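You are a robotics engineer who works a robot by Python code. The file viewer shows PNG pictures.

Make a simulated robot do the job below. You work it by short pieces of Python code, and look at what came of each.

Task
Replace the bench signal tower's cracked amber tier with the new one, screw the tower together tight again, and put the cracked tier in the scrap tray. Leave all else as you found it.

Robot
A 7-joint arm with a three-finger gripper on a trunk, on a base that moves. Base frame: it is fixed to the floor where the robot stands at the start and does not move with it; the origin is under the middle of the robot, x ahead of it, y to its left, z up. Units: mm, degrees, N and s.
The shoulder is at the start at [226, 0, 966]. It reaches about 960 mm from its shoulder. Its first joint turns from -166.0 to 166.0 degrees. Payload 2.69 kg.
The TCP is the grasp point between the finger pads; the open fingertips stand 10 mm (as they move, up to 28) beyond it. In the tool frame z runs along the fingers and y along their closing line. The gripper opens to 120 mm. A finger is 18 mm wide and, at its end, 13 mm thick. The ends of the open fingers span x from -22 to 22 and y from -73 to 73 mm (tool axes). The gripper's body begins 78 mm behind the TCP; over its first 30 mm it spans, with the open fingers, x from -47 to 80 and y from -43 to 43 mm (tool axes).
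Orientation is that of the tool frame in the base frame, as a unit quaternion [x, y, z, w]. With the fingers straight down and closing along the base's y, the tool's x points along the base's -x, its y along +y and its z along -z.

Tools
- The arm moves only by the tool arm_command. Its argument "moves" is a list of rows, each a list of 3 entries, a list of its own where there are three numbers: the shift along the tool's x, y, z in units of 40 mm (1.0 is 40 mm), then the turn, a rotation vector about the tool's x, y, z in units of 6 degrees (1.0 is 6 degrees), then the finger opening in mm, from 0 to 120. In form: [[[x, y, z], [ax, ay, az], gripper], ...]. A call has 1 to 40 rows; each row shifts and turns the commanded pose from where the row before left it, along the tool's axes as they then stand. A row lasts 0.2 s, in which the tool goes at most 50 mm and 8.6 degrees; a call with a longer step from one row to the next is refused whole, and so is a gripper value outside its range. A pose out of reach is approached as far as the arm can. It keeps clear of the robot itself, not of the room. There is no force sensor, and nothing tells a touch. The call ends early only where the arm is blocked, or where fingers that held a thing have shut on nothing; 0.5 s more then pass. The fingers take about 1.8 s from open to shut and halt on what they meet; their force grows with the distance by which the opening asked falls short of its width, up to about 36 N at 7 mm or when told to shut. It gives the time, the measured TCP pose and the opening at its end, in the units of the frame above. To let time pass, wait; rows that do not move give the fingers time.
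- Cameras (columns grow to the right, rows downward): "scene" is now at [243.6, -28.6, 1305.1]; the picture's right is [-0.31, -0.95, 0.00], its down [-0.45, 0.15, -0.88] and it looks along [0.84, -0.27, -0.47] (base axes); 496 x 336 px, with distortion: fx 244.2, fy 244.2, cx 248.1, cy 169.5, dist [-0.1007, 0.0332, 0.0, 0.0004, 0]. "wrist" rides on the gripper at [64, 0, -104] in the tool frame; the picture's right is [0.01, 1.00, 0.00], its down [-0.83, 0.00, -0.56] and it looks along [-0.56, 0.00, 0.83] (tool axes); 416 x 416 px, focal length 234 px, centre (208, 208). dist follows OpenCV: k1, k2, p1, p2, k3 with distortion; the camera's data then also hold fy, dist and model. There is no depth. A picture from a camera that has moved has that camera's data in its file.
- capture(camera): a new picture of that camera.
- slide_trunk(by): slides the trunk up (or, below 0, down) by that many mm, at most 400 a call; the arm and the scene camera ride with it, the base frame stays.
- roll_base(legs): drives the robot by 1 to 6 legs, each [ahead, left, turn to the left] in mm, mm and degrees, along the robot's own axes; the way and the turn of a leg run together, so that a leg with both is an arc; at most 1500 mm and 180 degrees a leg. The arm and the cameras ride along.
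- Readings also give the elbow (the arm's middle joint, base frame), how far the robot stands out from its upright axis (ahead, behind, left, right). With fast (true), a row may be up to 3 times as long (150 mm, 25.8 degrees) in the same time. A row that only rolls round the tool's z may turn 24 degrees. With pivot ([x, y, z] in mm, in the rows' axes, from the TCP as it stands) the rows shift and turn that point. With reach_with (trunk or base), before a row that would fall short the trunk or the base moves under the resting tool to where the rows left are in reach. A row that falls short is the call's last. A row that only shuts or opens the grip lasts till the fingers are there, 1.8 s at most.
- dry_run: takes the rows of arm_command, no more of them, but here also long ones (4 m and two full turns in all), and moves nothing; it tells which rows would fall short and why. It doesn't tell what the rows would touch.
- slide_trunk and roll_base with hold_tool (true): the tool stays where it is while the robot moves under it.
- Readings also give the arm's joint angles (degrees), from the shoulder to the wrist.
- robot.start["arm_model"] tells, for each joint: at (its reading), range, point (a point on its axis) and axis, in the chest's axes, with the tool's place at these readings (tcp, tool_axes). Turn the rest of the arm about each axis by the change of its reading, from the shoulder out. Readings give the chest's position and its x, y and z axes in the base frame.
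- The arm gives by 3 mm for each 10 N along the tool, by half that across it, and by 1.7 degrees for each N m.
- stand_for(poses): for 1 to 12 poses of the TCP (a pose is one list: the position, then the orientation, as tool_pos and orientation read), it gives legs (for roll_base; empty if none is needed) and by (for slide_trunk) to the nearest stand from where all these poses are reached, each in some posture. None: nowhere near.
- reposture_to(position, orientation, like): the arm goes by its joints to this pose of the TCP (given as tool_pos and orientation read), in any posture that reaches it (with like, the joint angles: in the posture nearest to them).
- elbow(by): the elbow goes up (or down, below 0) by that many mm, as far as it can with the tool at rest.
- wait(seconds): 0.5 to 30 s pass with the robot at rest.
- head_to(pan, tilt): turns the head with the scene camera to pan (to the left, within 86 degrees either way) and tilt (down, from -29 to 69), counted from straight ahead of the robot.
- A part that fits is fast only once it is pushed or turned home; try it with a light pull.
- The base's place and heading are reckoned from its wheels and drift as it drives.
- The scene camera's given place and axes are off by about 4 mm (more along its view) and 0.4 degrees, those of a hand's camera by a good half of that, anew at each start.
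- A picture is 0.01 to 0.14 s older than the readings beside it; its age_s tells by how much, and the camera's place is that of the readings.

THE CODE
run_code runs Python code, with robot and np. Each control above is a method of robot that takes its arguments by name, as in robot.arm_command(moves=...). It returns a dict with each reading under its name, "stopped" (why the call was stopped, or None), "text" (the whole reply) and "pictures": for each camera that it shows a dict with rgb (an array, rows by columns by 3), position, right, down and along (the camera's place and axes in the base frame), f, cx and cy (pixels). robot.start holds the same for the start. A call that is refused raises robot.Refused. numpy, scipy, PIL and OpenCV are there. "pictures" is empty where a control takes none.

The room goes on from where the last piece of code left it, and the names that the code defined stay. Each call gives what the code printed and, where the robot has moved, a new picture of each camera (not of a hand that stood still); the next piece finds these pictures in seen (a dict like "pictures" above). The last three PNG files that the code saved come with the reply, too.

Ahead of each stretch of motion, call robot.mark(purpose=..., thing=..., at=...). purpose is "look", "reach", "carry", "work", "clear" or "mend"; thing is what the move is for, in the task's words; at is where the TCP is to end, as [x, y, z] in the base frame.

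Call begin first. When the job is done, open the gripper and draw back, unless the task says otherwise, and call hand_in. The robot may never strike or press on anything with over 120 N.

Request:
begin()

```text
The code runs in /workdir/runs/start0.
clock: 0.0
tool_pos: [485.9, 344.1, 1000.1]
orientation: [0.001, 1.0, 0.0, 0.0]
grip_width: 120.1
joint angles: [5.8, 116.1, -68.7, 102.1, -59.3, 103.1, -75.1]
elbow: [544.8, 2.7, 1137.4]
trunk travel left (down, up): [-543.0, 70.0]
robot x, y, heading: [0.5, -0.4, -0.1]
stands out: [617.0, 306.0, 425.0, 306.0]
chest position: [126.0, -0.2, 965.6]
chest axes: [[1.0, 0.0, 0.0], [0.0, 1.0, 0.0], [0.0, 0.0, 1.0]]
head pan, tilt: [-18.1, 28.2]
at 0 s; pictures: scene, wrist
```

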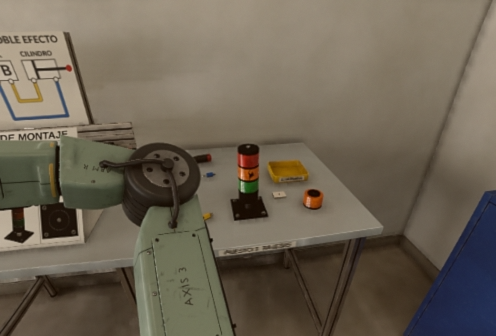

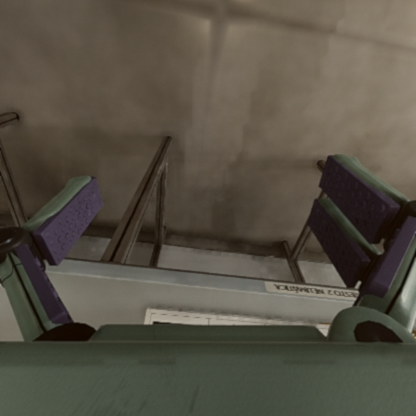

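```python
from PIL import Image
import cv2, json
s=robot.start
print({k:v for k,v in s.items() if k not in('pictures',)})
p=s['pictures']['scene']
print({k:v for k,v in p.items() if k!='rgb'})
def zoom(p,box,sc,name):
    im=Image.fromarray(p['rgb'] if isinstance(p,dict) else p).crop(box)
    im=im.resize((im.width*sc,im.height*sc),Image.BICUBIC); im.save(name)
zoom(p,(180,120,350,250),6,'a.png')
zoom(p,(0,0,496,336),3,'b.png')
```

```text
{'stopped': None, 'text': 'clock: 0.0\ntool_pos: [485.9, 344.1, 1000.1]\norientation: [0.001, 1.0, 0.0, 0.0]\ngrip_width: 120.1\njoint angles: [5.8, 116.1, -68.7, 102.1, -59.3, 103.1, -75.1]\nelbow: [544.8, 2.7, 1137.4]\ntrunk travel left (down, up): [-543.0, 70.0]\nrobot x, y, heading: [0.5, -0.4, -0.1]\nstands out: [617.0, 306.0, 425.0, 306.0]\nchest position: [126.0, -0.2, 965.6]\nchest axes: [[1.0, 0.0, 0.0], [0.0, 1.0, 0.0], [0.0, 0.0, 1.0]]\nhead pan, tilt: [-18.1, 28.2]', 'clock': 0.0, 'tool_pos': [485.9, 344.1, 1000.1], 'orientation': [0.001, 1.0, 0.0, 0.0], 'grip_width': 120.1, 'joint angles': [5.8, 116.1, -68.7, 102.1, -59.3, 103.1, -75.1], 'elbow': [544.8, 2.7, 1137.4], 'trunk travel left (down, up)': [-543.0, 70.0], 'robot x, y, heading': [0.5, -0.4, -0.1], 'stands out': [617.0, 306.0, 425.0, 306.0], 'chest position': [126.0, -0.2, 965.6], 'chest axes': [[1.0, 0.0, 0.0], [0.0, 1.0, 0.0], [0.0, 0.0, 1.0]], 'head pan, tilt': [-18.1, 28.2], 'arm_model': {'at': [5.79, 116.06, -68.74, 102.06, -59.25, 103.11, -75.09], 'range': [[-164.0, 164.0], [-66.0, 124.0], [-147.0, 147.0], [2.0, 147.0], [-164.0, 164.0], [-115.0, 115.0], [-172.0, 172.0]], 'point': [[100.0, 0.0, 100.0], [100.0, 0.0, 0.0], [196.5, -9.8, 47.4], [419.5, 0.6, 169.6], [421.1, 112.9, 213.3], [360.0, 343.4, 268.8], [360.0, 343.4, 198.8]], 'axis': [[0.0, 0.0, -1.0], [-0.1009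, -0.9949, 0.0], [0.8938, -0.0907, 0.4393], [-0.4439, -0.3194, 0.8372], [-0.2496, 0.9414, 0.2268], [-0.9666, -0.2564, 0.0004], [-0.0004, -0.0001, -1.0]], 'slides': [False, False, False, False, False, False, False], 'tcp': [359.9, 343.4, 33.4], 'tool_axes': [[-1.0, 0.0009, 0.0004], [0.0009, 1.0, -0.0001], [-0.0004, -0.0001, -1.0]]}}
{'position': array([ 243.6,  -28.6, 1305.1]), 'right': array([-0.3109, -0.9504,  0.    ]), 'down': array([-0.4496,  0.1471, -0.8811]), 'along': array([ 0.8374, -0.2739, -0.473 ]), 'f': 244.2, 'cx': 248.1, 'cy': 169.5, 'fy': 244.2, 'dist': array([-0.1007,  0.0332,  0.    ,  0.0004,  0.    ]), 'model': 'radial', 'age_s': 0.053}
at 0 s; pictures: a.png, b.png
```

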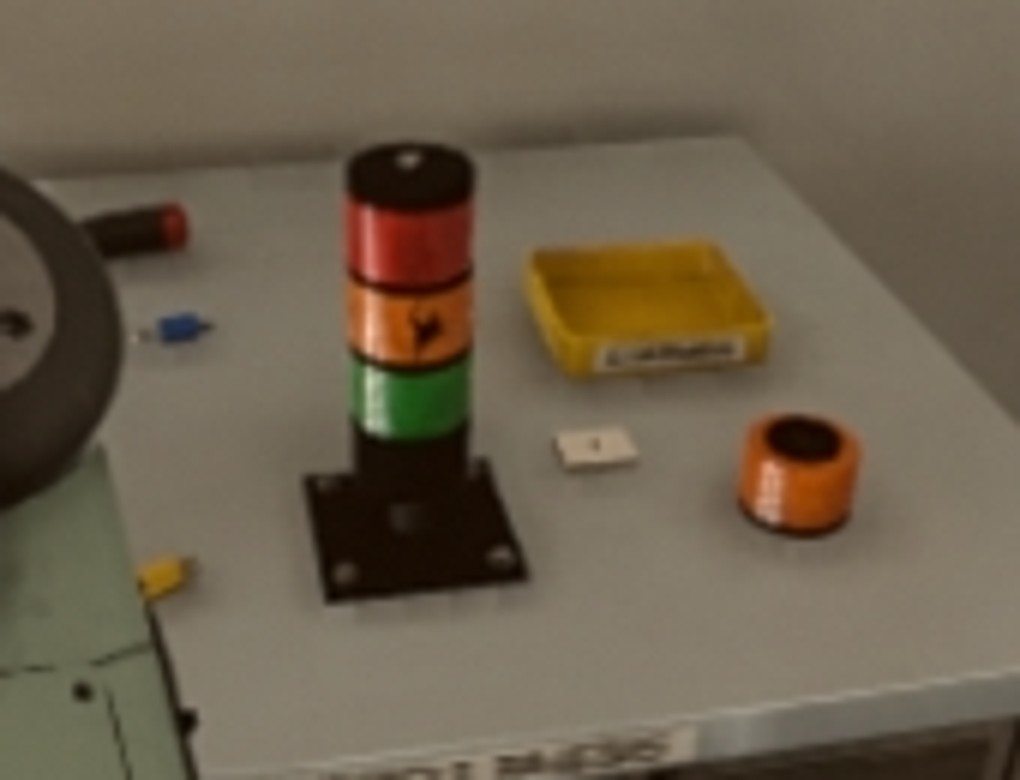

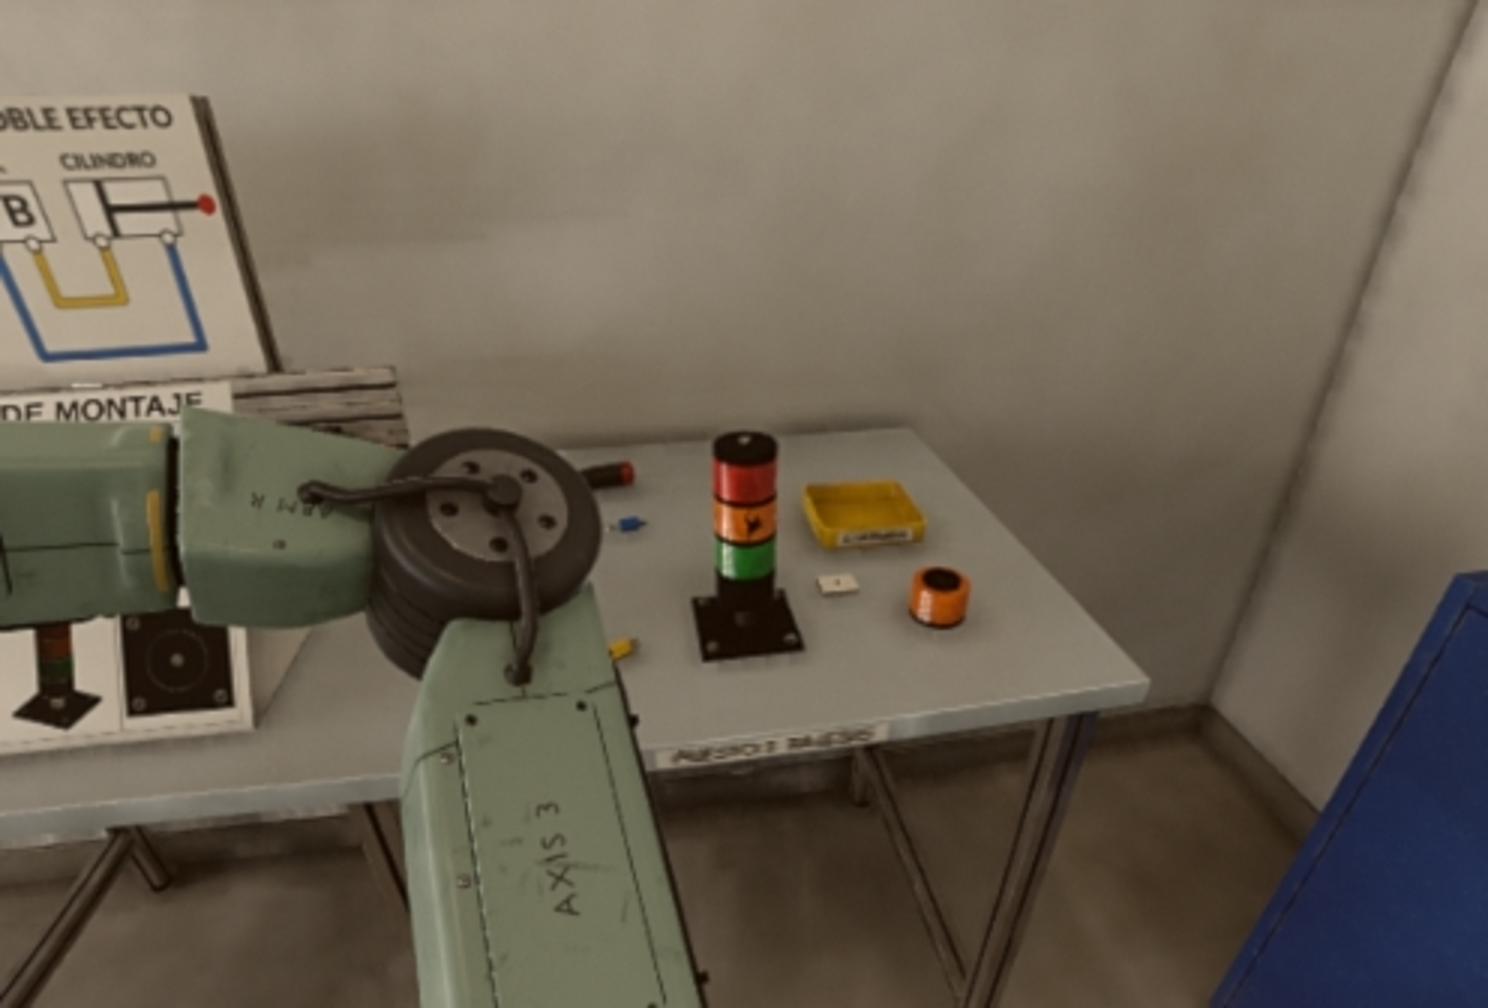

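```python
from scipy.spatial.transform import Rotation as Rot
def ray(p,u,v):
    if 'dist' in p and p.get('dist') is not None:
        K=np.array([[p['f'],0,p['cx']],[0,p.get('fy',p['f']),p['cy']],[0,0,1]])
        x,y=cv2.undistortPointsIter(np.array([[[u,v]]],float),K,np.array(p['dist'],float),None,None,(3,50,1e-9))[0,0]
    else:
        x=(u-p['cx'])/p['f'];y=(v-p['cy'])/p['f']
    d=np.array(p['right'])*x+np.array(p['down'])*y+np.array(p['along'])
    return np.array(p['position'],float),d/np.linalg.norm(d)
def onz(p,u,v,z):
    o,d=ray(p,u,v); return o+d*(z-o[2])/d[2]
def proj(p,P):
    P=np.atleast_2d(np.array(P,float))-np.array(p['position'])
    c=np.stack([P@np.array(p['right']),P@np.array(p['down']),P@np.array(p['along'])],1)
    K=np.array([[p['f'],0,p['cx']],[0,p.get('fy',p['f']),p['cy']],[0,0,1]])
    d=np.array(p['dist'],float) if p.get('dist') is not None else np.zeros(5)
    return cv2.projectPoints(c,np.zeros(3),np.zeros(3),K,d)[0][:,0,:]
def tri(obs):
    A=np.zeros((3,3));b=np.zeros(3)
    for p,u,v in obs:
        o,d=ray(p,u,v);M=np.eye(3)-np.outer(d,d);A+=M;b+=M@o
    X=np.linalg.solve(A,b)
    return X,[np.round(proj(p,X)[0]-[u,v],1) for p,u,v in obs]
S0=p
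W0=s['pictures']['wrist']
robot.mark(purpose="look",thing="assembly sheet and screwdriver on the bench",at=[485.9,344.1,1000.1])
r=robot.elbow(by=-250); print(r['text'])
r=robot.head_to(pan=3,tilt=30); print(r['text'])
S1=r['pictures'].get('scene') or robot.capture(camera='scene')['pictures']['scene']
zoom(S1,(0,0,496,336),3,'b.png')
```

```text
clock: 0.9
tool_pos: [486.0, 344.3, 1000.1]
orientation: [0.0, 1.0, 0.001, -0.001]
grip_width: 120.1
joint angles: [-0.2, 104.1, -60.0, 102.1, -67.9, 114.8, -68.9]
elbow: [572.9, 31.1, 1070.4]
out of reach, approached as far as the arm can: row 1
trunk travel left (down, up): [-543.0, 70.0]
robot x, y, heading: [0.5, -0.4, -0.1]
stands out: [639.0, 306.0, 425.0, 306.0]
chest position: [126.2, -0.1, 965.5]
chest axes: [[1.0, 0.0, -0.0002], [0.0, 1.0, -0.0001], [0.0002, 0.0001, 1.0]]
head pan, tilt: [-18.1, 28.2]
clock: 2.1
tool_pos: [485.9, 344.1, 1000.2]
orientation: [0.001, 1.0, 0.0, 0.0]
grip_width: 120.1
joint angles: [-0.2, 104.3, -60.2, 102.0, -67.9, 114.9, -68.9]
elbow: [570.9, 31.6, 1069.6]
trunk travel left (down, up): [-543.0, 70.0]
robot x, y, heading: [0.5, -0.4, -0.1]
stands out: [638.0, 306.0, 425.0, 306.0]
chest position: [126.0, -0.2, 965.5]
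chest axes: [[1.0, 0.0, 0.0], [0.0, 1.0, 0.0], [0.0, 0.0, 1.0]]
head pan, tilt: [3.0, 30.0]
at 2 s; pictures: scene, wrist, b.png
```

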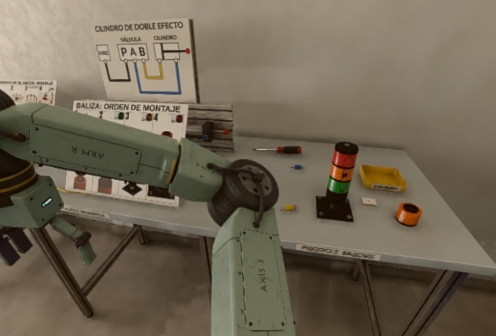

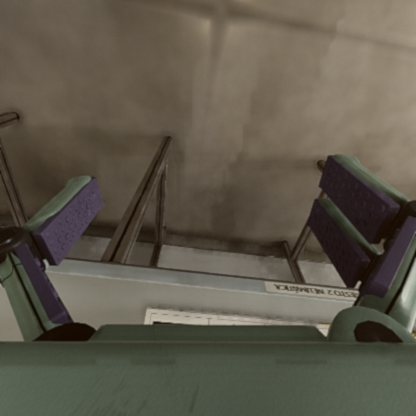

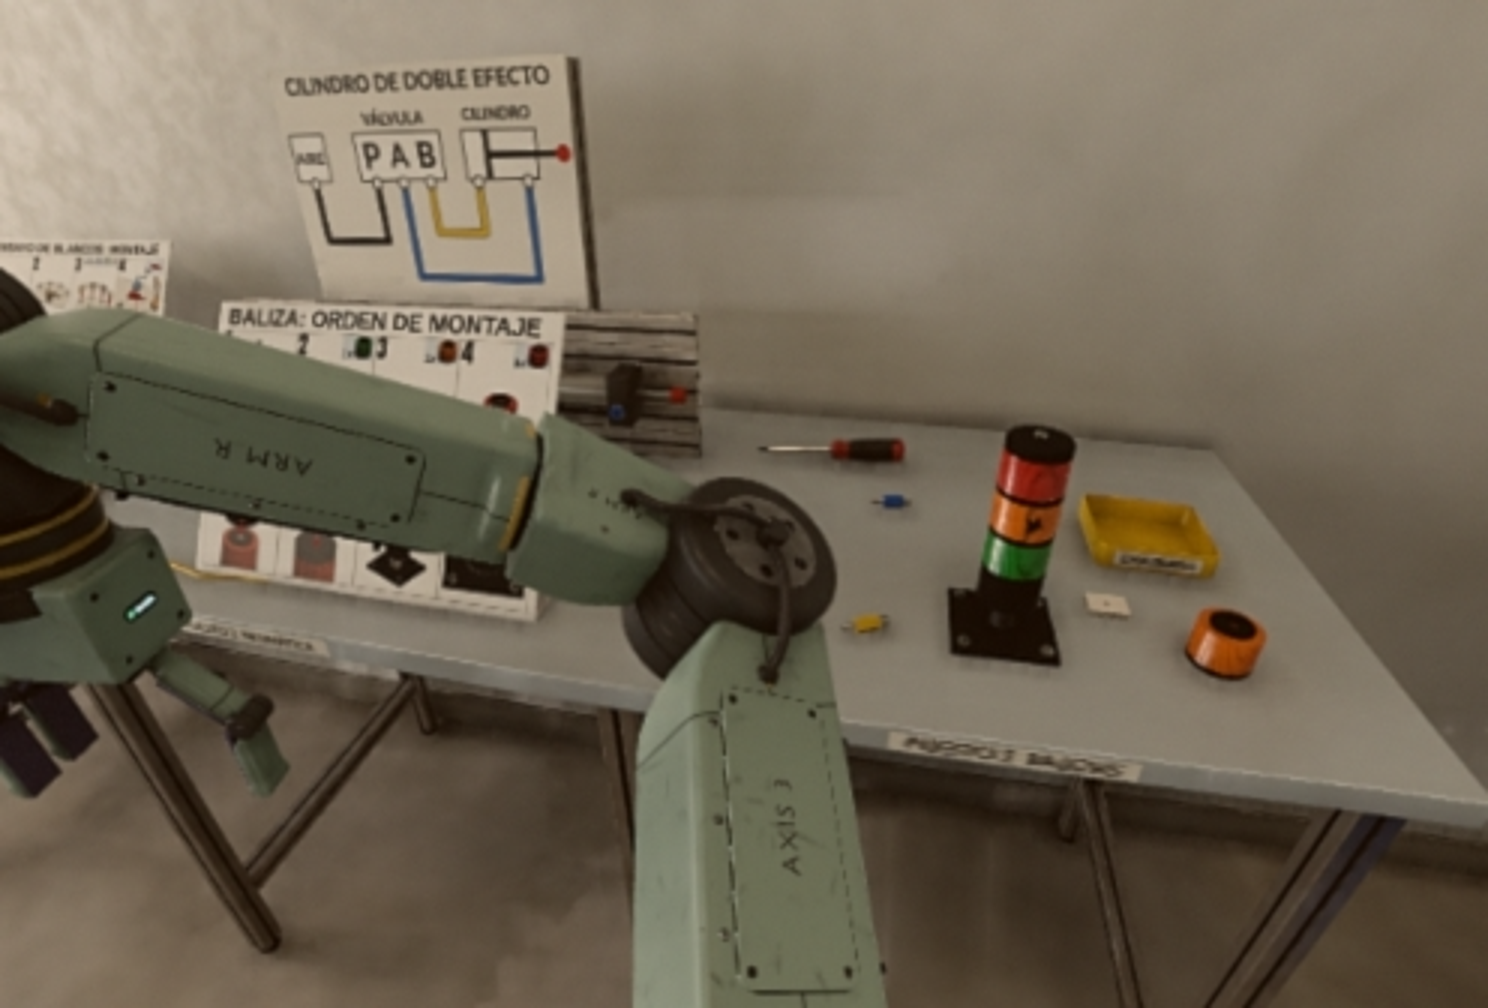

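```python
print({k:v for k,v in S1.items() if k!='rgb'})
print({k:v for k,v in W0.items() if k!='rgb'})
zoom(S1,(50,190,130,240),12,'a.png')
zoom(W0,(250,265,330,315),12,'b.png')
print(tri([(S1,107,213.5),(W0,265,281)]))
for z in (720,750,780):
    print(z,[np.round(onz(S1,u/3,v/3,z)) for u,v in[(950,655),(1060,660),(1045,592),(948,590),(1225,660),(760,449),(905,452),(840,722),(1488,800),(1213,449),(330,641),(200,570),(535,618)]])
```

```text
{'position': array([ 247.3,    4.8, 1302.1]), 'right': array([ 0.0521, -0.9986,  0.    ]), 'down': array([-0.5   , -0.0261, -0.8656]), 'along': array([ 0.8645,  0.0451, -0.5007]), 'f': 244.2, 'cx': 248.1, 'cy': 169.5, 'fy': 244.2, 'dist': array([-0.1007,  0.0332,  0.    ,  0.0004,  0.    ]), 'model': 'radial', 'age_s': 0.026}
{'position': array([ 422.9,  343.4, 1102.6]), 'right': array([-2.9e-03,  1.0e+00,  2.0e-04]), 'down': array([0.8309, 0.0023, 0.5564]), 'along': array([ 0.5564,  0.0019, -0.8308]), 'f': 234.2, 'cx': 208.0, 'cy': 208.0, 'age_s': 0.053}
(array([752.56775825, 442.6561334 , 843.09052291]), [array([0.1, 1.7]), array([0.6, 3.1])])
720 [array([ 918., -205.,  720.]), array([ 913., -336.,  720.]), array([1049., -358.,  720.]), array([1049., -227.,  720.]), array([ 918., -541.,  720.]), array([1473.,   40.,  720.]), array([1475., -228.,  720.]), array([805., -68., 720.]), array([ 718., -703.,  720.]), array([1529., -835.,  720.]), array([898., 554., 720.]), array([1033.,  836.,  720.]), array([961., 309., 720.])]
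750 [array([ 883., -194.,  750.]), array([ 879., -318.,  750.]), array([1008., -340.,  750.]), array([1007., -215.,  750.]), array([ 883., -513.,  750.]), array([1410.,   38.,  750.]), array([1412., -216.,  750.]), array([777., -64., 750.]), array([ 694., -666.,  750.]), array([1463., -791.,  750.]), array([864., 525., 750.]), array([993., 793., 750.]), array([924., 293., 750.])]
780 [array([ 848., -184.,  780.]), array([ 844., -301.,  780.]), array([ 967., -321.,  780.]), array([ 966., -203.,  780.]), array([ 849., -485.,  780.]), array([1347.,   36.,  780.]), array([1349., -204.,  780.]), array([748., -60., 780.]), array([ 670., -630.,  780.]), array([1397., -748.,  780.]), array([831., 497., 780.]), array([952., 750., 780.]), array([887., 277., 780.])]
at 2 s; pictures: a.png, b.png
```

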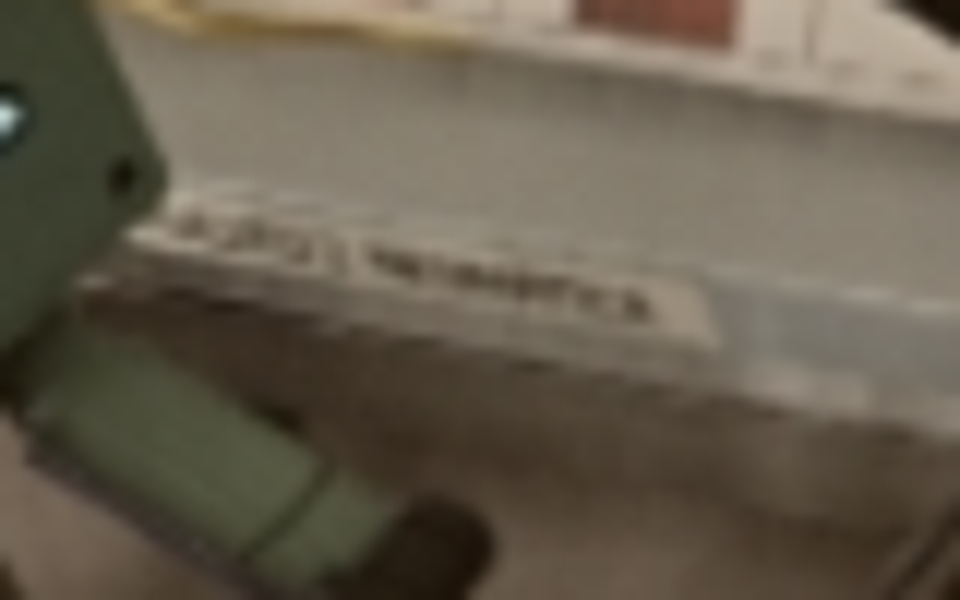

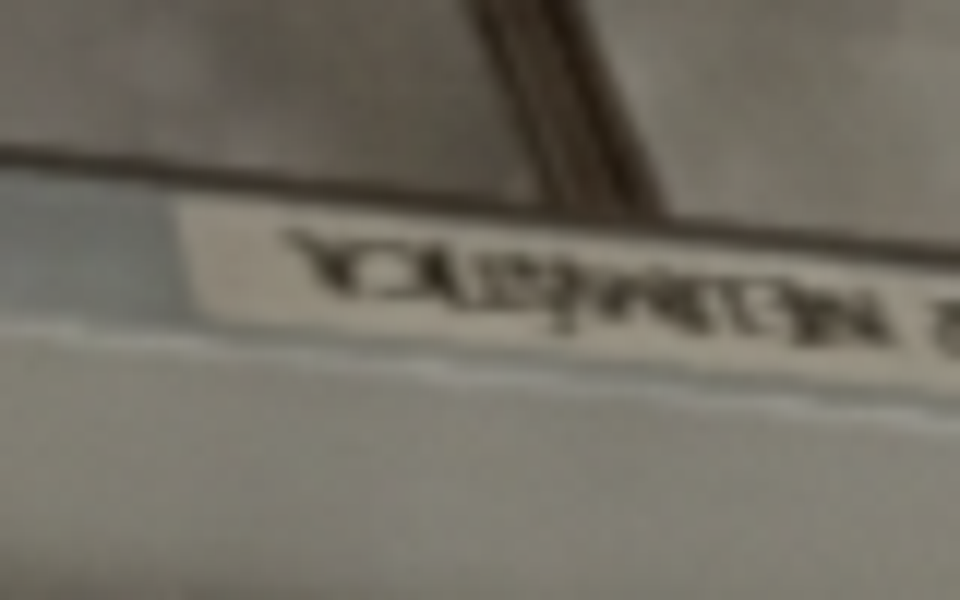

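```python
def px(box,sc,x,y): return (box[0]+(x+0.5)/sc-0.5, box[1]+(y+0.5)/sc-0.5)
print(tri([(S1,*px((50,190),12,692,280)),(W0,*px((250,265),12,200,314))]))
print(tri([(S1,*px((50,190),12,722,348)),(W0,*px((250,265),12,172,195))]))
for z in (850,870):
    print(z,[np.round(onz(S1,u/3,v/3,z)) for u,v in[(950,655),(1060,660),(1045,592),(948,590),(1225,660),(760,449),(905,452),(840,722),(1488,800),(1213,449),(330,641),(200,570),(535,618)]])
```

```text
(array([756.35256706, 441.98631456, 851.28503649]), [array([-0.1, -0.6]), array([-0.3, -1.1])])
(array([759.18673076, 443.04531137, 827.83872931]), [array([-0. , -0.8]), array([-0.3, -1.3])])
850 [array([ 768., -158.,  850.]), array([ 764., -260.,  850.]), array([ 870., -277.,  850.]), array([ 870., -175.,  850.]), array([ 768., -419.,  850.]), array([1199.,   32.,  850.]), array([1201., -176.,  850.]), array([681., -52., 850.]), array([ 613., -545.,  850.]), array([1243., -647.,  850.]), array([752., 431., 850.]), array([858., 650., 850.]), array([801., 241., 850.])]
870 [array([ 745., -151.,  870.]), array([ 741., -248.,  870.]), array([ 843., -265.,  870.]), array([ 842., -167.,  870.]), array([ 745., -400.,  870.]), array([1157.,   31.,  870.]), array([1159., -168.,  870.]), array([661., -49., 870.]), array([ 597., -521.,  870.]), array([1199., -618.,  870.]), array([730., 412., 870.]), array([831., 622., 870.]), array([777., 230., 870.])]
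at 2 s; pictures: none, as the robot has not moved
```

```python
AM=s['arm_model']
def fk(q,chest=(126,0,965.6),cax=np.eye(3),full=False):
    T=np.eye(4);pts=[]
    for i in range(7):
        a=np.array(AM['axis'][i]);a=a/np.linalg.norm(a);pt=np.array(AM['point'][i])
        pts.append(T[:3,:3]@pt+T[:3,3])
        R=Rot.from_rotvec(a*np.radians(q[i]-AM['at'][i])).as_matrix()
        M=np.eye(4);M[:3,:3]=R;M[:3,3]=pt-R@pt
        T=T@M
    P=T[:3,:3]@np.array(AM['tcp'])+T[:3,3];R=T[:3,:3]@np.array(AM['tool_axes']).T
    C=np.array(cax).T
    if full: return C@P+chest,C@R,[C@x+chest for x in pts]
    return C@P+chest,C@R
print(fk(r['joint angles'],full=True))
print(fk([0]*7,full=True))
ZT=853
b=(180,120)
cs=[onz(S0,*px(b,6,x,y),ZT+4) for x,y in[(326,598),(527,575),(487,457),(303,476)]]
print(np.round(cs),np.mean(cs,0))
c=np.mean(cs,0)
for z in range(850,1130,10): print(z,np.round((proj(S0,[c[0],c[1],z])[0]-b+0.5)*6), np.round((proj(S0,[c[0]-26,c[1]+8,z])[0]-b+0.5)*6))
```

```text
(array([486.32977958, 343.22314506, 999.21793835]), array([[-9.99996077e-01,  2.89098761e-03,  6.76556004e-04],
       [ 2.89008494e-03,  9.99995423e-01, -1.27346611e-03],
       [-6.80144424e-04, -1.27114558e-03, -9.99999045e-01]]), [array([ 226. ,    0. , 1065.6]), array([226. ,   0. , 965.6]), array([3.30620511e+02, 3.50238261e-01, 9.92235992e+02]), array([ 570.42616722,   31.76881936, 1071.45795774]), array([ 565.57473848,  135.92568727, 1131.88436345]), array([ 486.17722351,  343.4963873 , 1234.61775192]), array([ 486.2516842 ,  343.41716907, 1164.61783634])])
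(array([ 2.25844509e+02, -9.18172086e-03,  1.01330071e+01]), array([[-1.00000047e+00, -5.70736194e-05, -1.60208125e-04],
       [-5.71002668e-05,  1.00000040e+00, -8.36882732e-05],
       [ 1.60302968e-04, -8.33191577e-05, -1.00000007e+00]]), [array([ 226. ,    0. , 1065.6]), array([226. ,   0. , 965.6]), array([ 2.25969387e+02, -1.31694320e-02,  8.57641448e+02]), array([ 2.61218965e+02, -2.17533106e-02,  6.05594891e+02]), array([ 2.25918985e+02, -3.61047091e-02,  4.90367067e+02]), array([ 2.25915666e+02, -3.48478956e-02,  2.45533022e+02]), array([ 2.25904864e+02, -1.18472849e-02,  1.75533026e+02])])
[[ 767. -158.  857.]
 [ 754. -254.  857.]
 [ 853. -271.  857.]
 [ 867. -172.  857.]] [ 810.39437207 -213.81830989  857.        ]
850 [411. 535.] [412. 569.]
860 [411. 519.] [412. 552.]
870 [411. 503.] [412. 536.]
880 [411. 486.] [412. 519.]
890 [411. 470.] [412. 502.]
900 [411. 453.] [412. 485.]
910 [411. 436.] [412. 468.]
920 [411. 418.] [412. 450.]
930 [411. 401.] [412. 432.]
940 [411. 383.] [412. 414.]
950 [411. 365.] [412. 396.]
960 [411. 347.] [412. 377.]
970 [411. 328.] [412. 358.]
980 [411. 309.] [412. 339.]
990 [411. 290.] [412. 319.]
1000 [411. 271.] [412. 299.]
1010 [411. 251.] [412. 279.]
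1020 [411. 231.] [412. 259.]
1030 [411. 211.] [412. 238.]
1040 [411. 191.] [412. 217.]
1050 [411. 170.] [412. 195.]
1060 [411. 149.] [412. 174.]
1070 [411. 128.] [412. 152.]
1080 [411. 106.] [412. 129.]
1090 [411.  84.] [412. 107.]
1100 [411.  62.] [412.  84.]
1110 [411.  39.] [412.  60.]
1120 [411.  17.] [412.  37.]
at 2 s; pictures: none, as the robot has not moved
```

```python
from scipy.spatial.transform import Slerp
from scipy.optimize import least_squares
RD=np.array([[-1,0,0],[0,1,0],[0,0,-1.]])
def ori(yaw=0,pitch=0,roll=0):
    # pitch: fingers tilt from straight down toward heading 'yaw'; roll about the tool's z
    return Rot.from_euler('z',yaw,degrees=True).as_matrix()@Rot.from_euler('y',-pitch,degrees=True).as_matrix()@RD@Rot.from_euler('z',roll,degrees=True).as_matrix()
ST={}
def upd(r,sync=True):
    ST['r']=r
    ST['mp']=np.array(r['tool_pos'],float);ST['mR']=Rot.from_quat(r['orientation']).as_matrix()
    if sync: ST['p']=ST['mp'].copy();ST['R']=ST['mR'].copy()
    return r
upd(r);ST['g']=120
def rows_from(poses,p0=None,R0=None):
    p=ST['p'] if p0 is None else p0;R=ST['R'] if R0 is None else R0;rows=[]
    for P,Q,g in poses:
        rows.append([list(map(float,R.T@(P-p)/40)),list(map(float,np.degrees(Rot.from_matrix(R.T@Q).as_rotvec())/6)),float(g)])
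        p,R=P,Q
    return rows
def plan(wps,v=40,w=7.5,blend=25,ease=True):
    # wps: list of (pos,R,grip); rounded corners, eased ends
    pts=[(ST['p'],ST['R'],ST['g'])]
    for P,Q,g in wps:
        pts.append((pts[-1][0] if P is None else np.array(P,float),pts[-1][1] if Q is None else Q,pts[-1][2] if g is None else g))
    t=[0]
    for a,b in zip(pts,pts[1:]):
        ang=np.degrees(Rot.from_matrix(a[1].T@b[1]).magnitude())
        t.append(t[-1]+max(np.linalg.norm(b[0]-a[0])/v,ang/w,1e-3))
    t=np.array(t);T=t[-1]
    PP=np.array([x[0] for x in pts]);sl=Slerp(t,Rot.from_matrix([x[1] for x in pts]));G=[x[2] for x in pts]
    lin=lambda u:np.array([np.interp(u,t,PP[:,k]) for k in range(3)])
    def pos(u):
        h=min(blend/v,u,T-u)
        if h<=1e-6: return lin(u)
        return lin(np.linspace(u-h,u+h,21)).mean(1)
    n=int(np.ceil(T+(1 if ease and T>1 else 0)-1e-9));n=max(n,1)
    wt=np.ones(n)
    if ease and n>=3: wt[0]=wt[-1]=0.5
    us=np.minimum(np.cumsum(wt)/wt.sum()*T,T)
    return [(pos(u),sl(u).as_matrix(),float(np.interp(u,t,G))) for u in us]
def brief(r):
    print('t',r['clock'],'pos',r['tool_pos'],'q',r['orientation'],'grip',r['grip_width'],'J',r['joint angles'],'elbow',r['elbow'],'trunk',r['trunk travel left (down, up)'],'stopped',r['stopped'])
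    for l in r['text'].split('\n'):
        if 'reach' in l or 'short' in l or 'block' in l: print('!!',l)
def run(poses,**kw):
    for i in range(0,len(poses),40):
        ch=poses[i:i+40]
        r=robot.arm_command(moves=rows_from(ch),**kw)
        bad=r['stopped'] or 'out of reach' in r['text']
        upd(r,sync=bool(bad));ST['g']=ch[-1][2]
        if bad: break
        ST['p'],ST['R']=ch[-1][0].copy(),ch[-1][1].copy()
    brief(r)
    print('  err',np.round(ST['mp']-poses[-1][0],1),np.round(np.degrees(Rot.from_matrix(ST['mR']@poses[-1][1].T).as_rotvec()),2))
    return r
def go(wps,**kw): return run(plan(wps,**kw))
def dry(poses): 
    r=robot.dry_run(moves=rows_from(poses));print(r['text']);return r
LIM=np.array(AM['range'])
def ik(P,R,q0,chest=(126,0,1035),cax=np.eye(3),wq=0.02):
    q0=np.clip(np.array(q0,float),LIM[:,0]+.01,LIM[:,1]-.01)
    def f(q):
        p,r=fk(q,chest,cax)
        return np.r_[p-P,np.degrees(Rot.from_matrix(r@R.T).as_rotvec())*5,wq*(q-q0)]
    o=least_squares(f,q0,bounds=(LIM[:,0],LIM[:,1]))
    return o.x,np.linalg.norm(o.fun[:6])
pl=plan([((610,330,1060),ori(15,35),None)])
print(len(pl));dry(pl)
```

```text
7
every row is in reach
at 2 s; pictures: scene, wrist
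```

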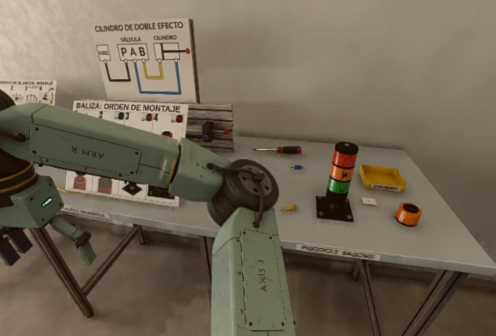

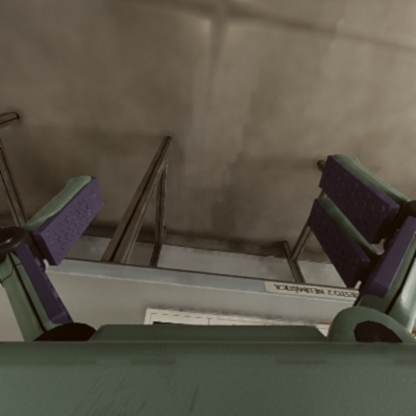

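```python
robot.mark(purpose="look",thing="the tower's assembly sheet, on the way to the tower",at=[640,320,1065])
r=go([((640,320,1065),ori(18,35),None)])
W1=r['pictures']['wrist'] if 'wrist' in r['pictures'] else robot.capture(camera='wrist')['pictures']['wrist']
print(r['pictures'].keys())
zoom(W1,(0,0,416,416),3,'a.png')
```

```text
t 4.1 pos [639.5, 316.3, 1064.9] q [-0.15, 0.941, 0.046, 0.298] grip 120.1 J [15.9, 113.3, -61.1, 105.6, -93.8, 101.5, -106.6] elbow [545.6, -61.1, 1123.3] trunk [-543.0, 70.0] stopped None
  err [-0.5 -3.7 -0.1] [-0.12 -0.16  0.06]
dict_keys([])
at 4 s; pictures: scene, wrist, a.png
```

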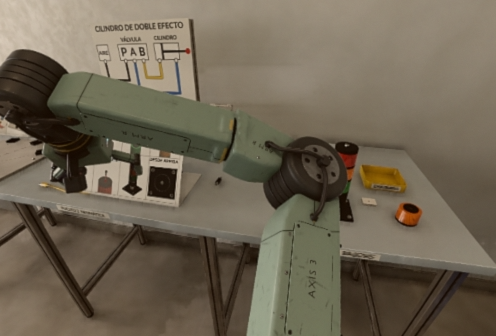

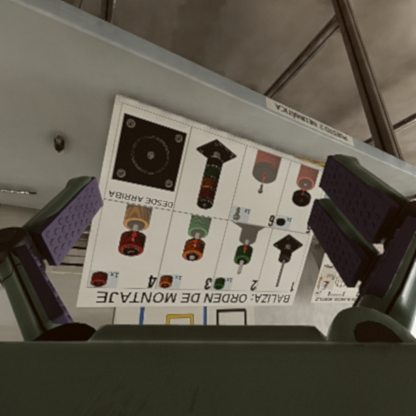

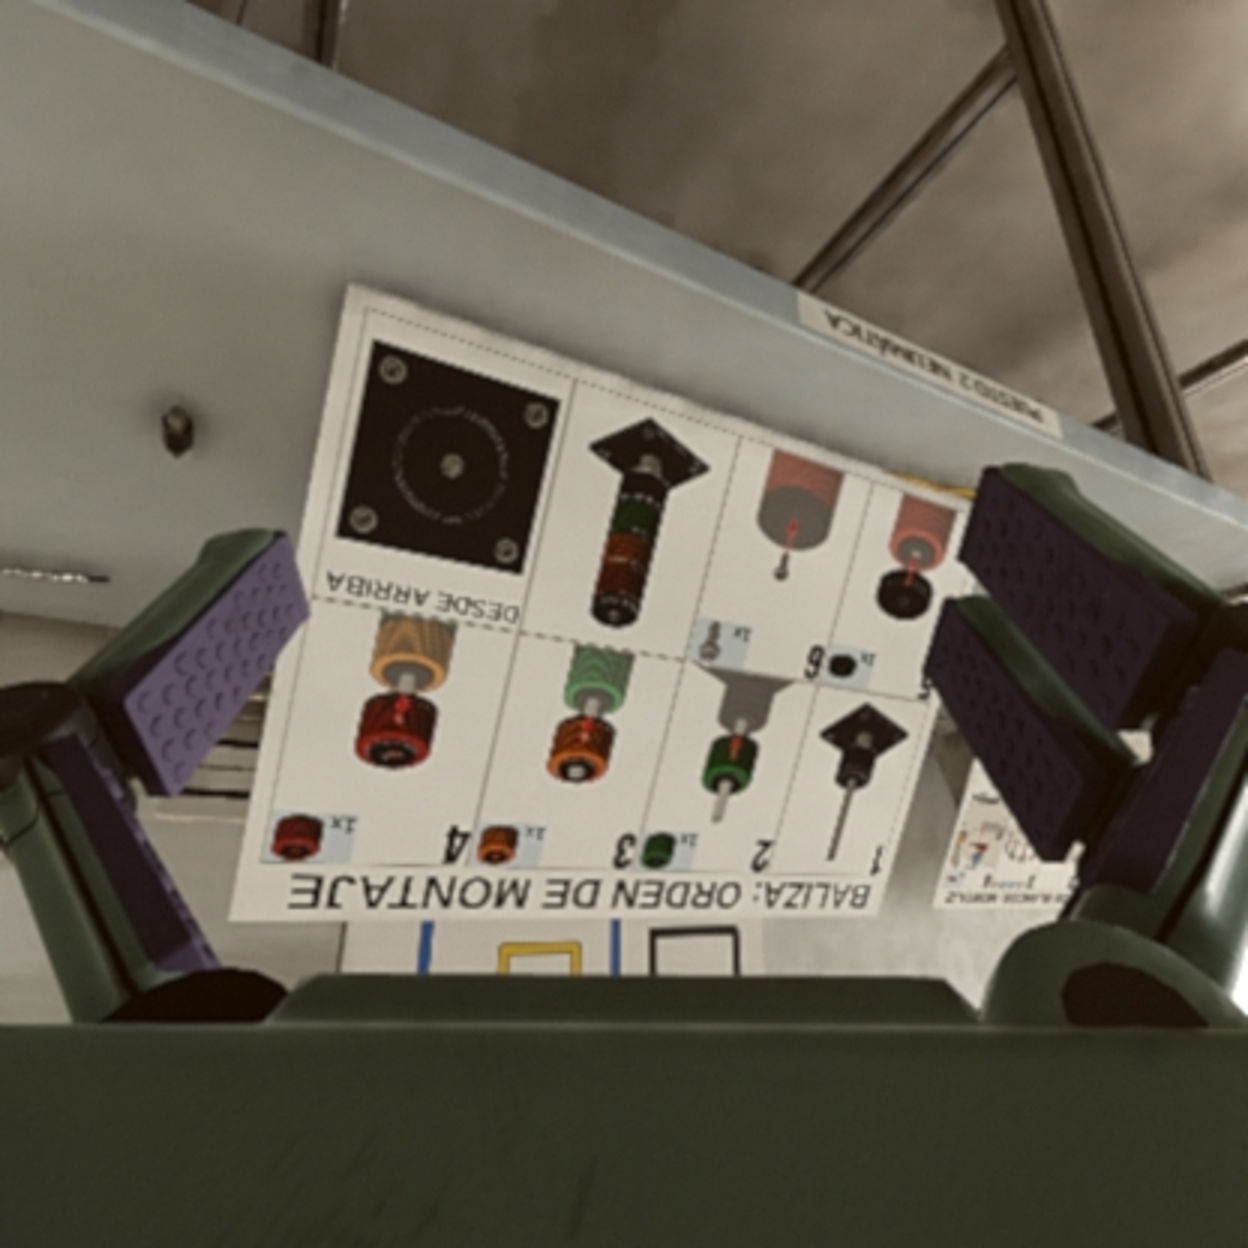

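```python
def cap(cam,n=6):
    ps=[robot.capture(camera=cam)['pictures'][cam] for _ in range(n)]
    p=dict(ps[-1]);p['avg']=np.mean([q['rgb'].astype(float) for q in ps],0);p['rgb']=np.clip(p['avg']+.5,0,255).astype(np.uint8)
    return p
W1=cap('wrist',8)
src=np.float32([[877,916],[230,920],[350,283],[978,497]])/3-1/3
dst=np.float32([[0,0],[1600,0],[1600,1130],[0,1130]])
H=cv2.getPerspectiveTransform(src,dst)
im=cv2.warpPerspective(W1['rgb'],H,(1600,1130),flags=cv2.INTER_CUBIC)
Image.fromarray(np.clip(255*(im/220.)**0.75,0,255).astype(np.uint8)).save('a.png')
print(robot.capture(camera='scene')['text'])
```

```text
taken
at 4 s; pictures: a.png
```

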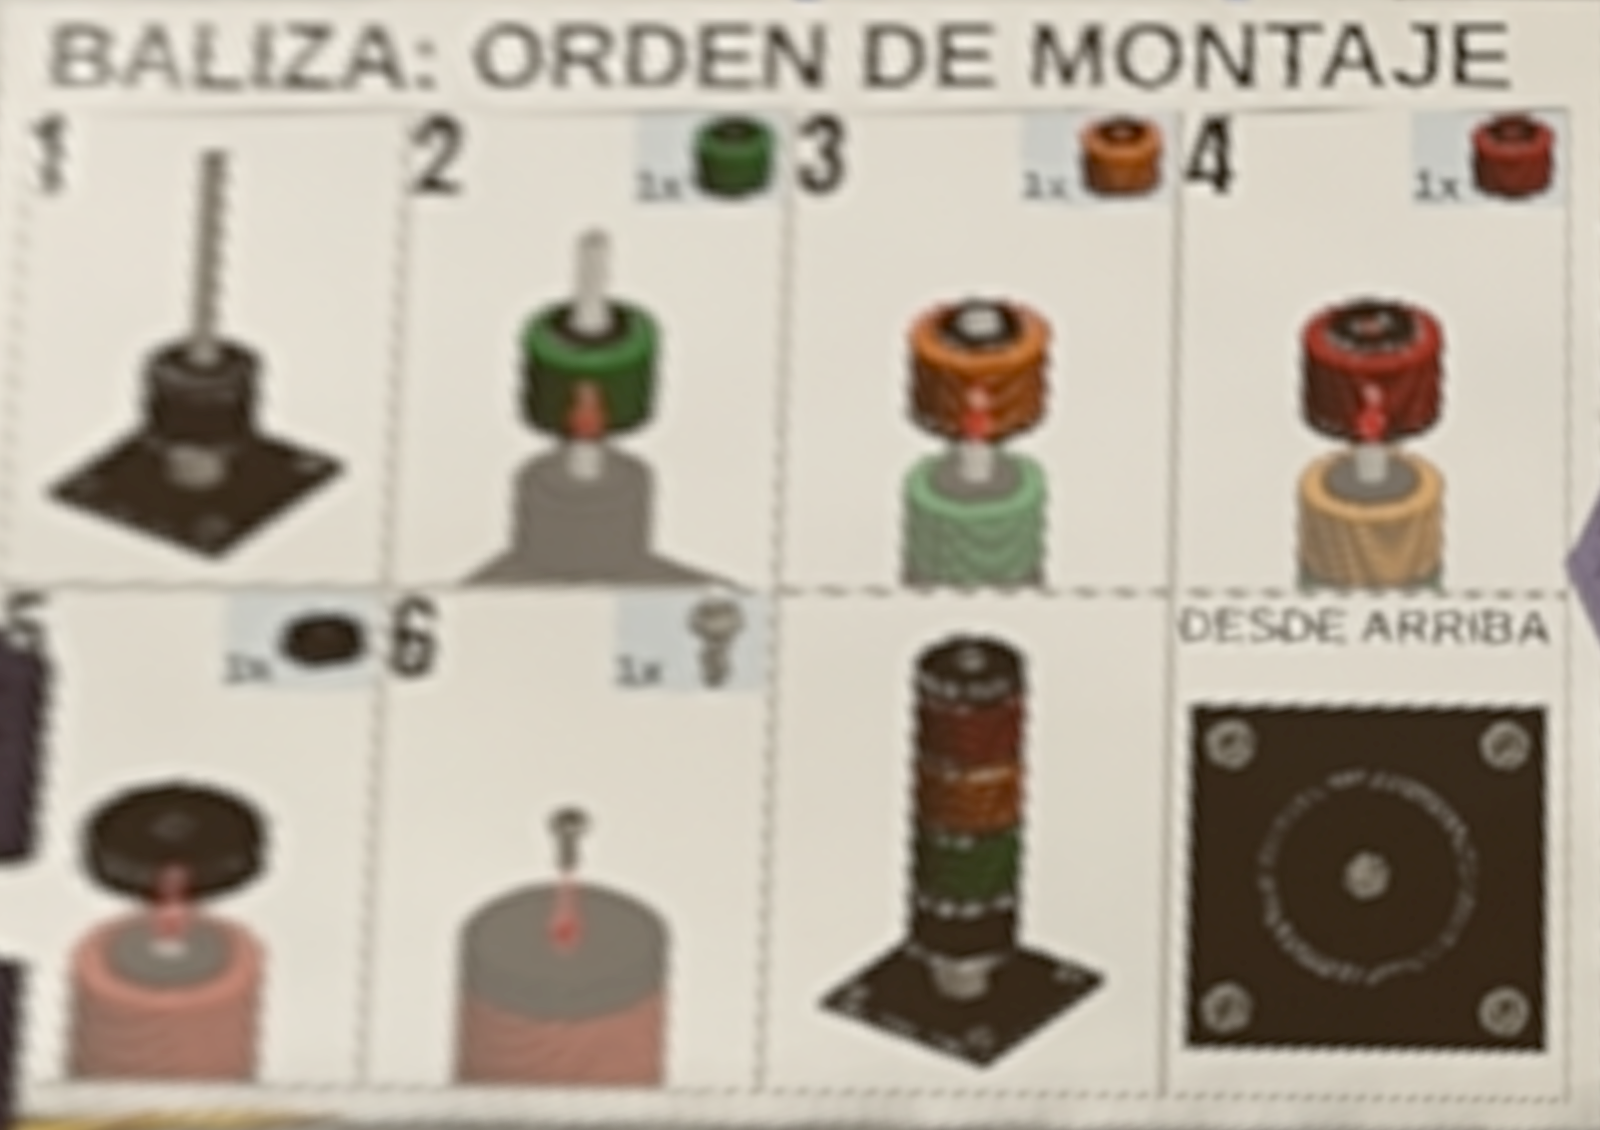

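```python
robot.mark(purpose="reach",thing="screwdriver, passing over the tower's screw",at=[790,-190,1115])
r=upd(robot.slide_trunk(by=70));print(r['text'])
pl=plan([((700,60,1130),ori(-50,10),None),((790,-190,1115),ori(-130,0),None)],v=45,w=8.2,blend=80)
print(len(pl));dry(pl)
q=r['joint angles']
for P,Q,g in pl[1::2]:
    q,e=ik(P,Q,q);print(np.round(P),np.round(q),round(e,1))
```

```text
clock: 5.5
tool_pos: [640.5, 318.3, 1132.0]
orientation: [-0.15, 0.942, 0.047, 0.297]
grip_width: 120.1
joint angles: [15.6, 112.7, -61.0, 105.8, -94.3, 101.9, -106.5]
elbow: [549.4, -57.6, 1189.1]
trunk travel left (down, up): [-613.0, 0.0]
robot x, y, heading: [0.5, -0.4, -0.1]
stands out: [675.0, 306.0, 394.0, 306.0]
chest position: [126.2, 0.1, 1036.9]
chest axes: [[1.0, 0.0, -0.0002], [0.0, 1.0, 0.0], [0.0002, 0.0, 1.0]]
head pan, tilt: [3.0, 30.0]
20
every row is in reach
[ 650.  275. 1132.] [ 19. 113. -60. 105. -91. 106. -99.] 0.0
[ 664.  218. 1131.] [ 24. 112. -59. 102. -87. 111. -90.] 0.0
[ 677.  160. 1131.] [ 29. 112. -59.  99. -83. 115. -83.] 0.0
[ 690.  102. 1130.] [ 36. 115. -62.  94. -76. 115. -77.] 0.0
[ 705.   48. 1129.] [ 41. 117. -66.  88. -71. 115. -71.] 0.0
[ 723.   -3. 1126.] [ 46. 117. -68.  84. -72. 115. -64.] 0.0
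[ 741.  -53. 1123.] [ 48. 116. -70.  79. -72. 115. -56.] 0.0
[ 759. -103. 1120.] [ 50. 116. -72.  72. -73. 114. -49.] 0.0
[ 777. -153. 1117.] [ 50. 115. -75.  63. -74. 114. -43.] 0.0
[ 790. -190. 1115.] [ 49. 115. -77.  54. -76. 114. -39.] 0.0
at 6 s; pictures: scene, wrist
```

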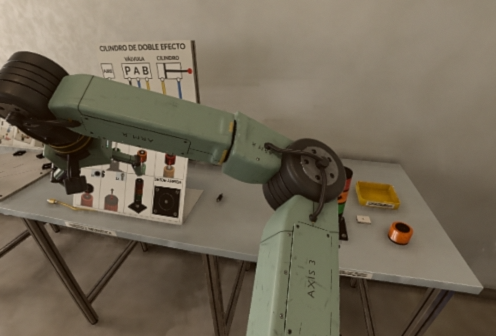

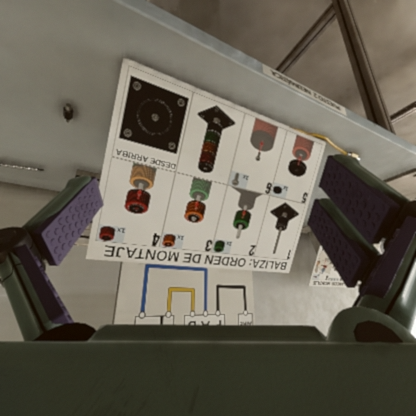

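```python
pl=plan([((700,60,1130),ori(-50,10),None),((800,-200,1110),ori(-130,0),None)],v=45,w=8.2,blend=80)
r=run(pl)
W2=cap('wrist',8);S2=cap('scene',8)
print(W2['position'],W2['along'],W2['right'])
def gam(p,g=0.7): 
    a=p['avg'] if 'avg' in p else p['rgb'].astype(float)
    return np.clip(255*(a/230.)**g,0,255).astype(np.uint8)
zoom(gam(W2),(0,0,416,416),3,'a.png')
```

```text
t 10.1 pos [797.6, -199.9, 1110.5] q [0.906, 0.424, 0.001, 0.0] grip 120.1 J [47.5, 114.7, -78.6, 50.8, -76.7, 113.7, -41.6] elbow [469.4, -216.6, 1192.8] trunk [-613.0, 0.0] stopped None
  err [-2.4  0.1  0.5] [ 0.05 -0.1   0.16]
[ 839.3 -152.4 1214. ] [-0.3525 -0.4273 -0.8326] [ 7.707e-01 -6.372e-01  7.000e-04]
at 10 s; pictures: scene, wrist, a.png
```

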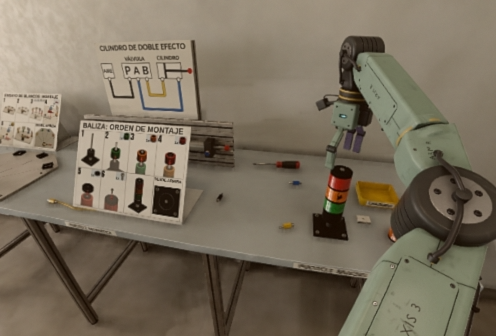

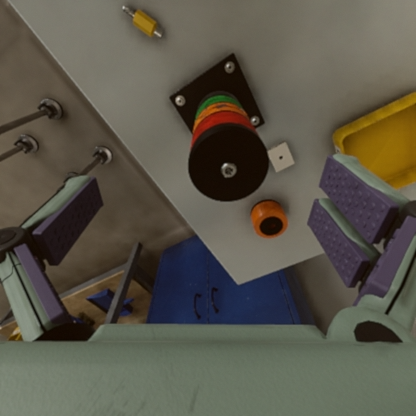

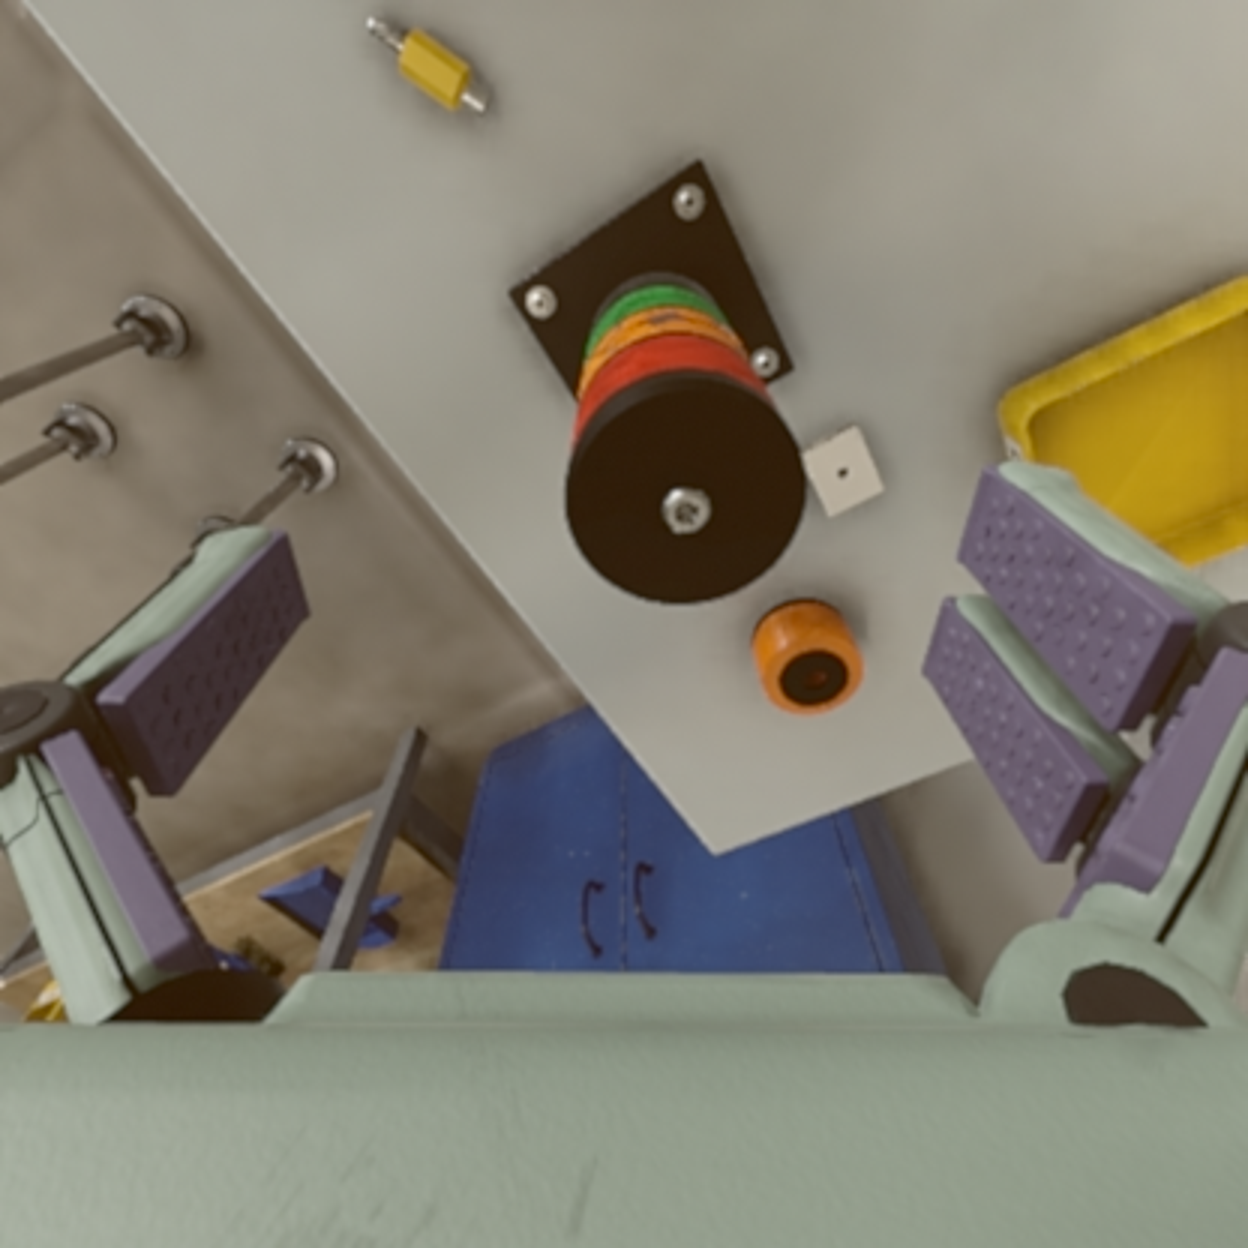

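```python
W2=cap('wrist',24);S2=cap('scene',12)
print(W2['position'],W2['along'],W2['right'])
zoom(gam(W2,1),(213,154,245,186),30,'a.png')
zoom(gam(S2),(240,150,400,250),8,'b.png')
zoom(gam(W2),(160,40,320,250),6,'c.png')
```

```text
[ 839.3 -152.4 1214. ] [-0.3525 -0.4273 -0.8326] [ 7.707e-01 -6.372e-01  7.000e-04]
at 10 s; pictures: a.png, b.png, c.png
```

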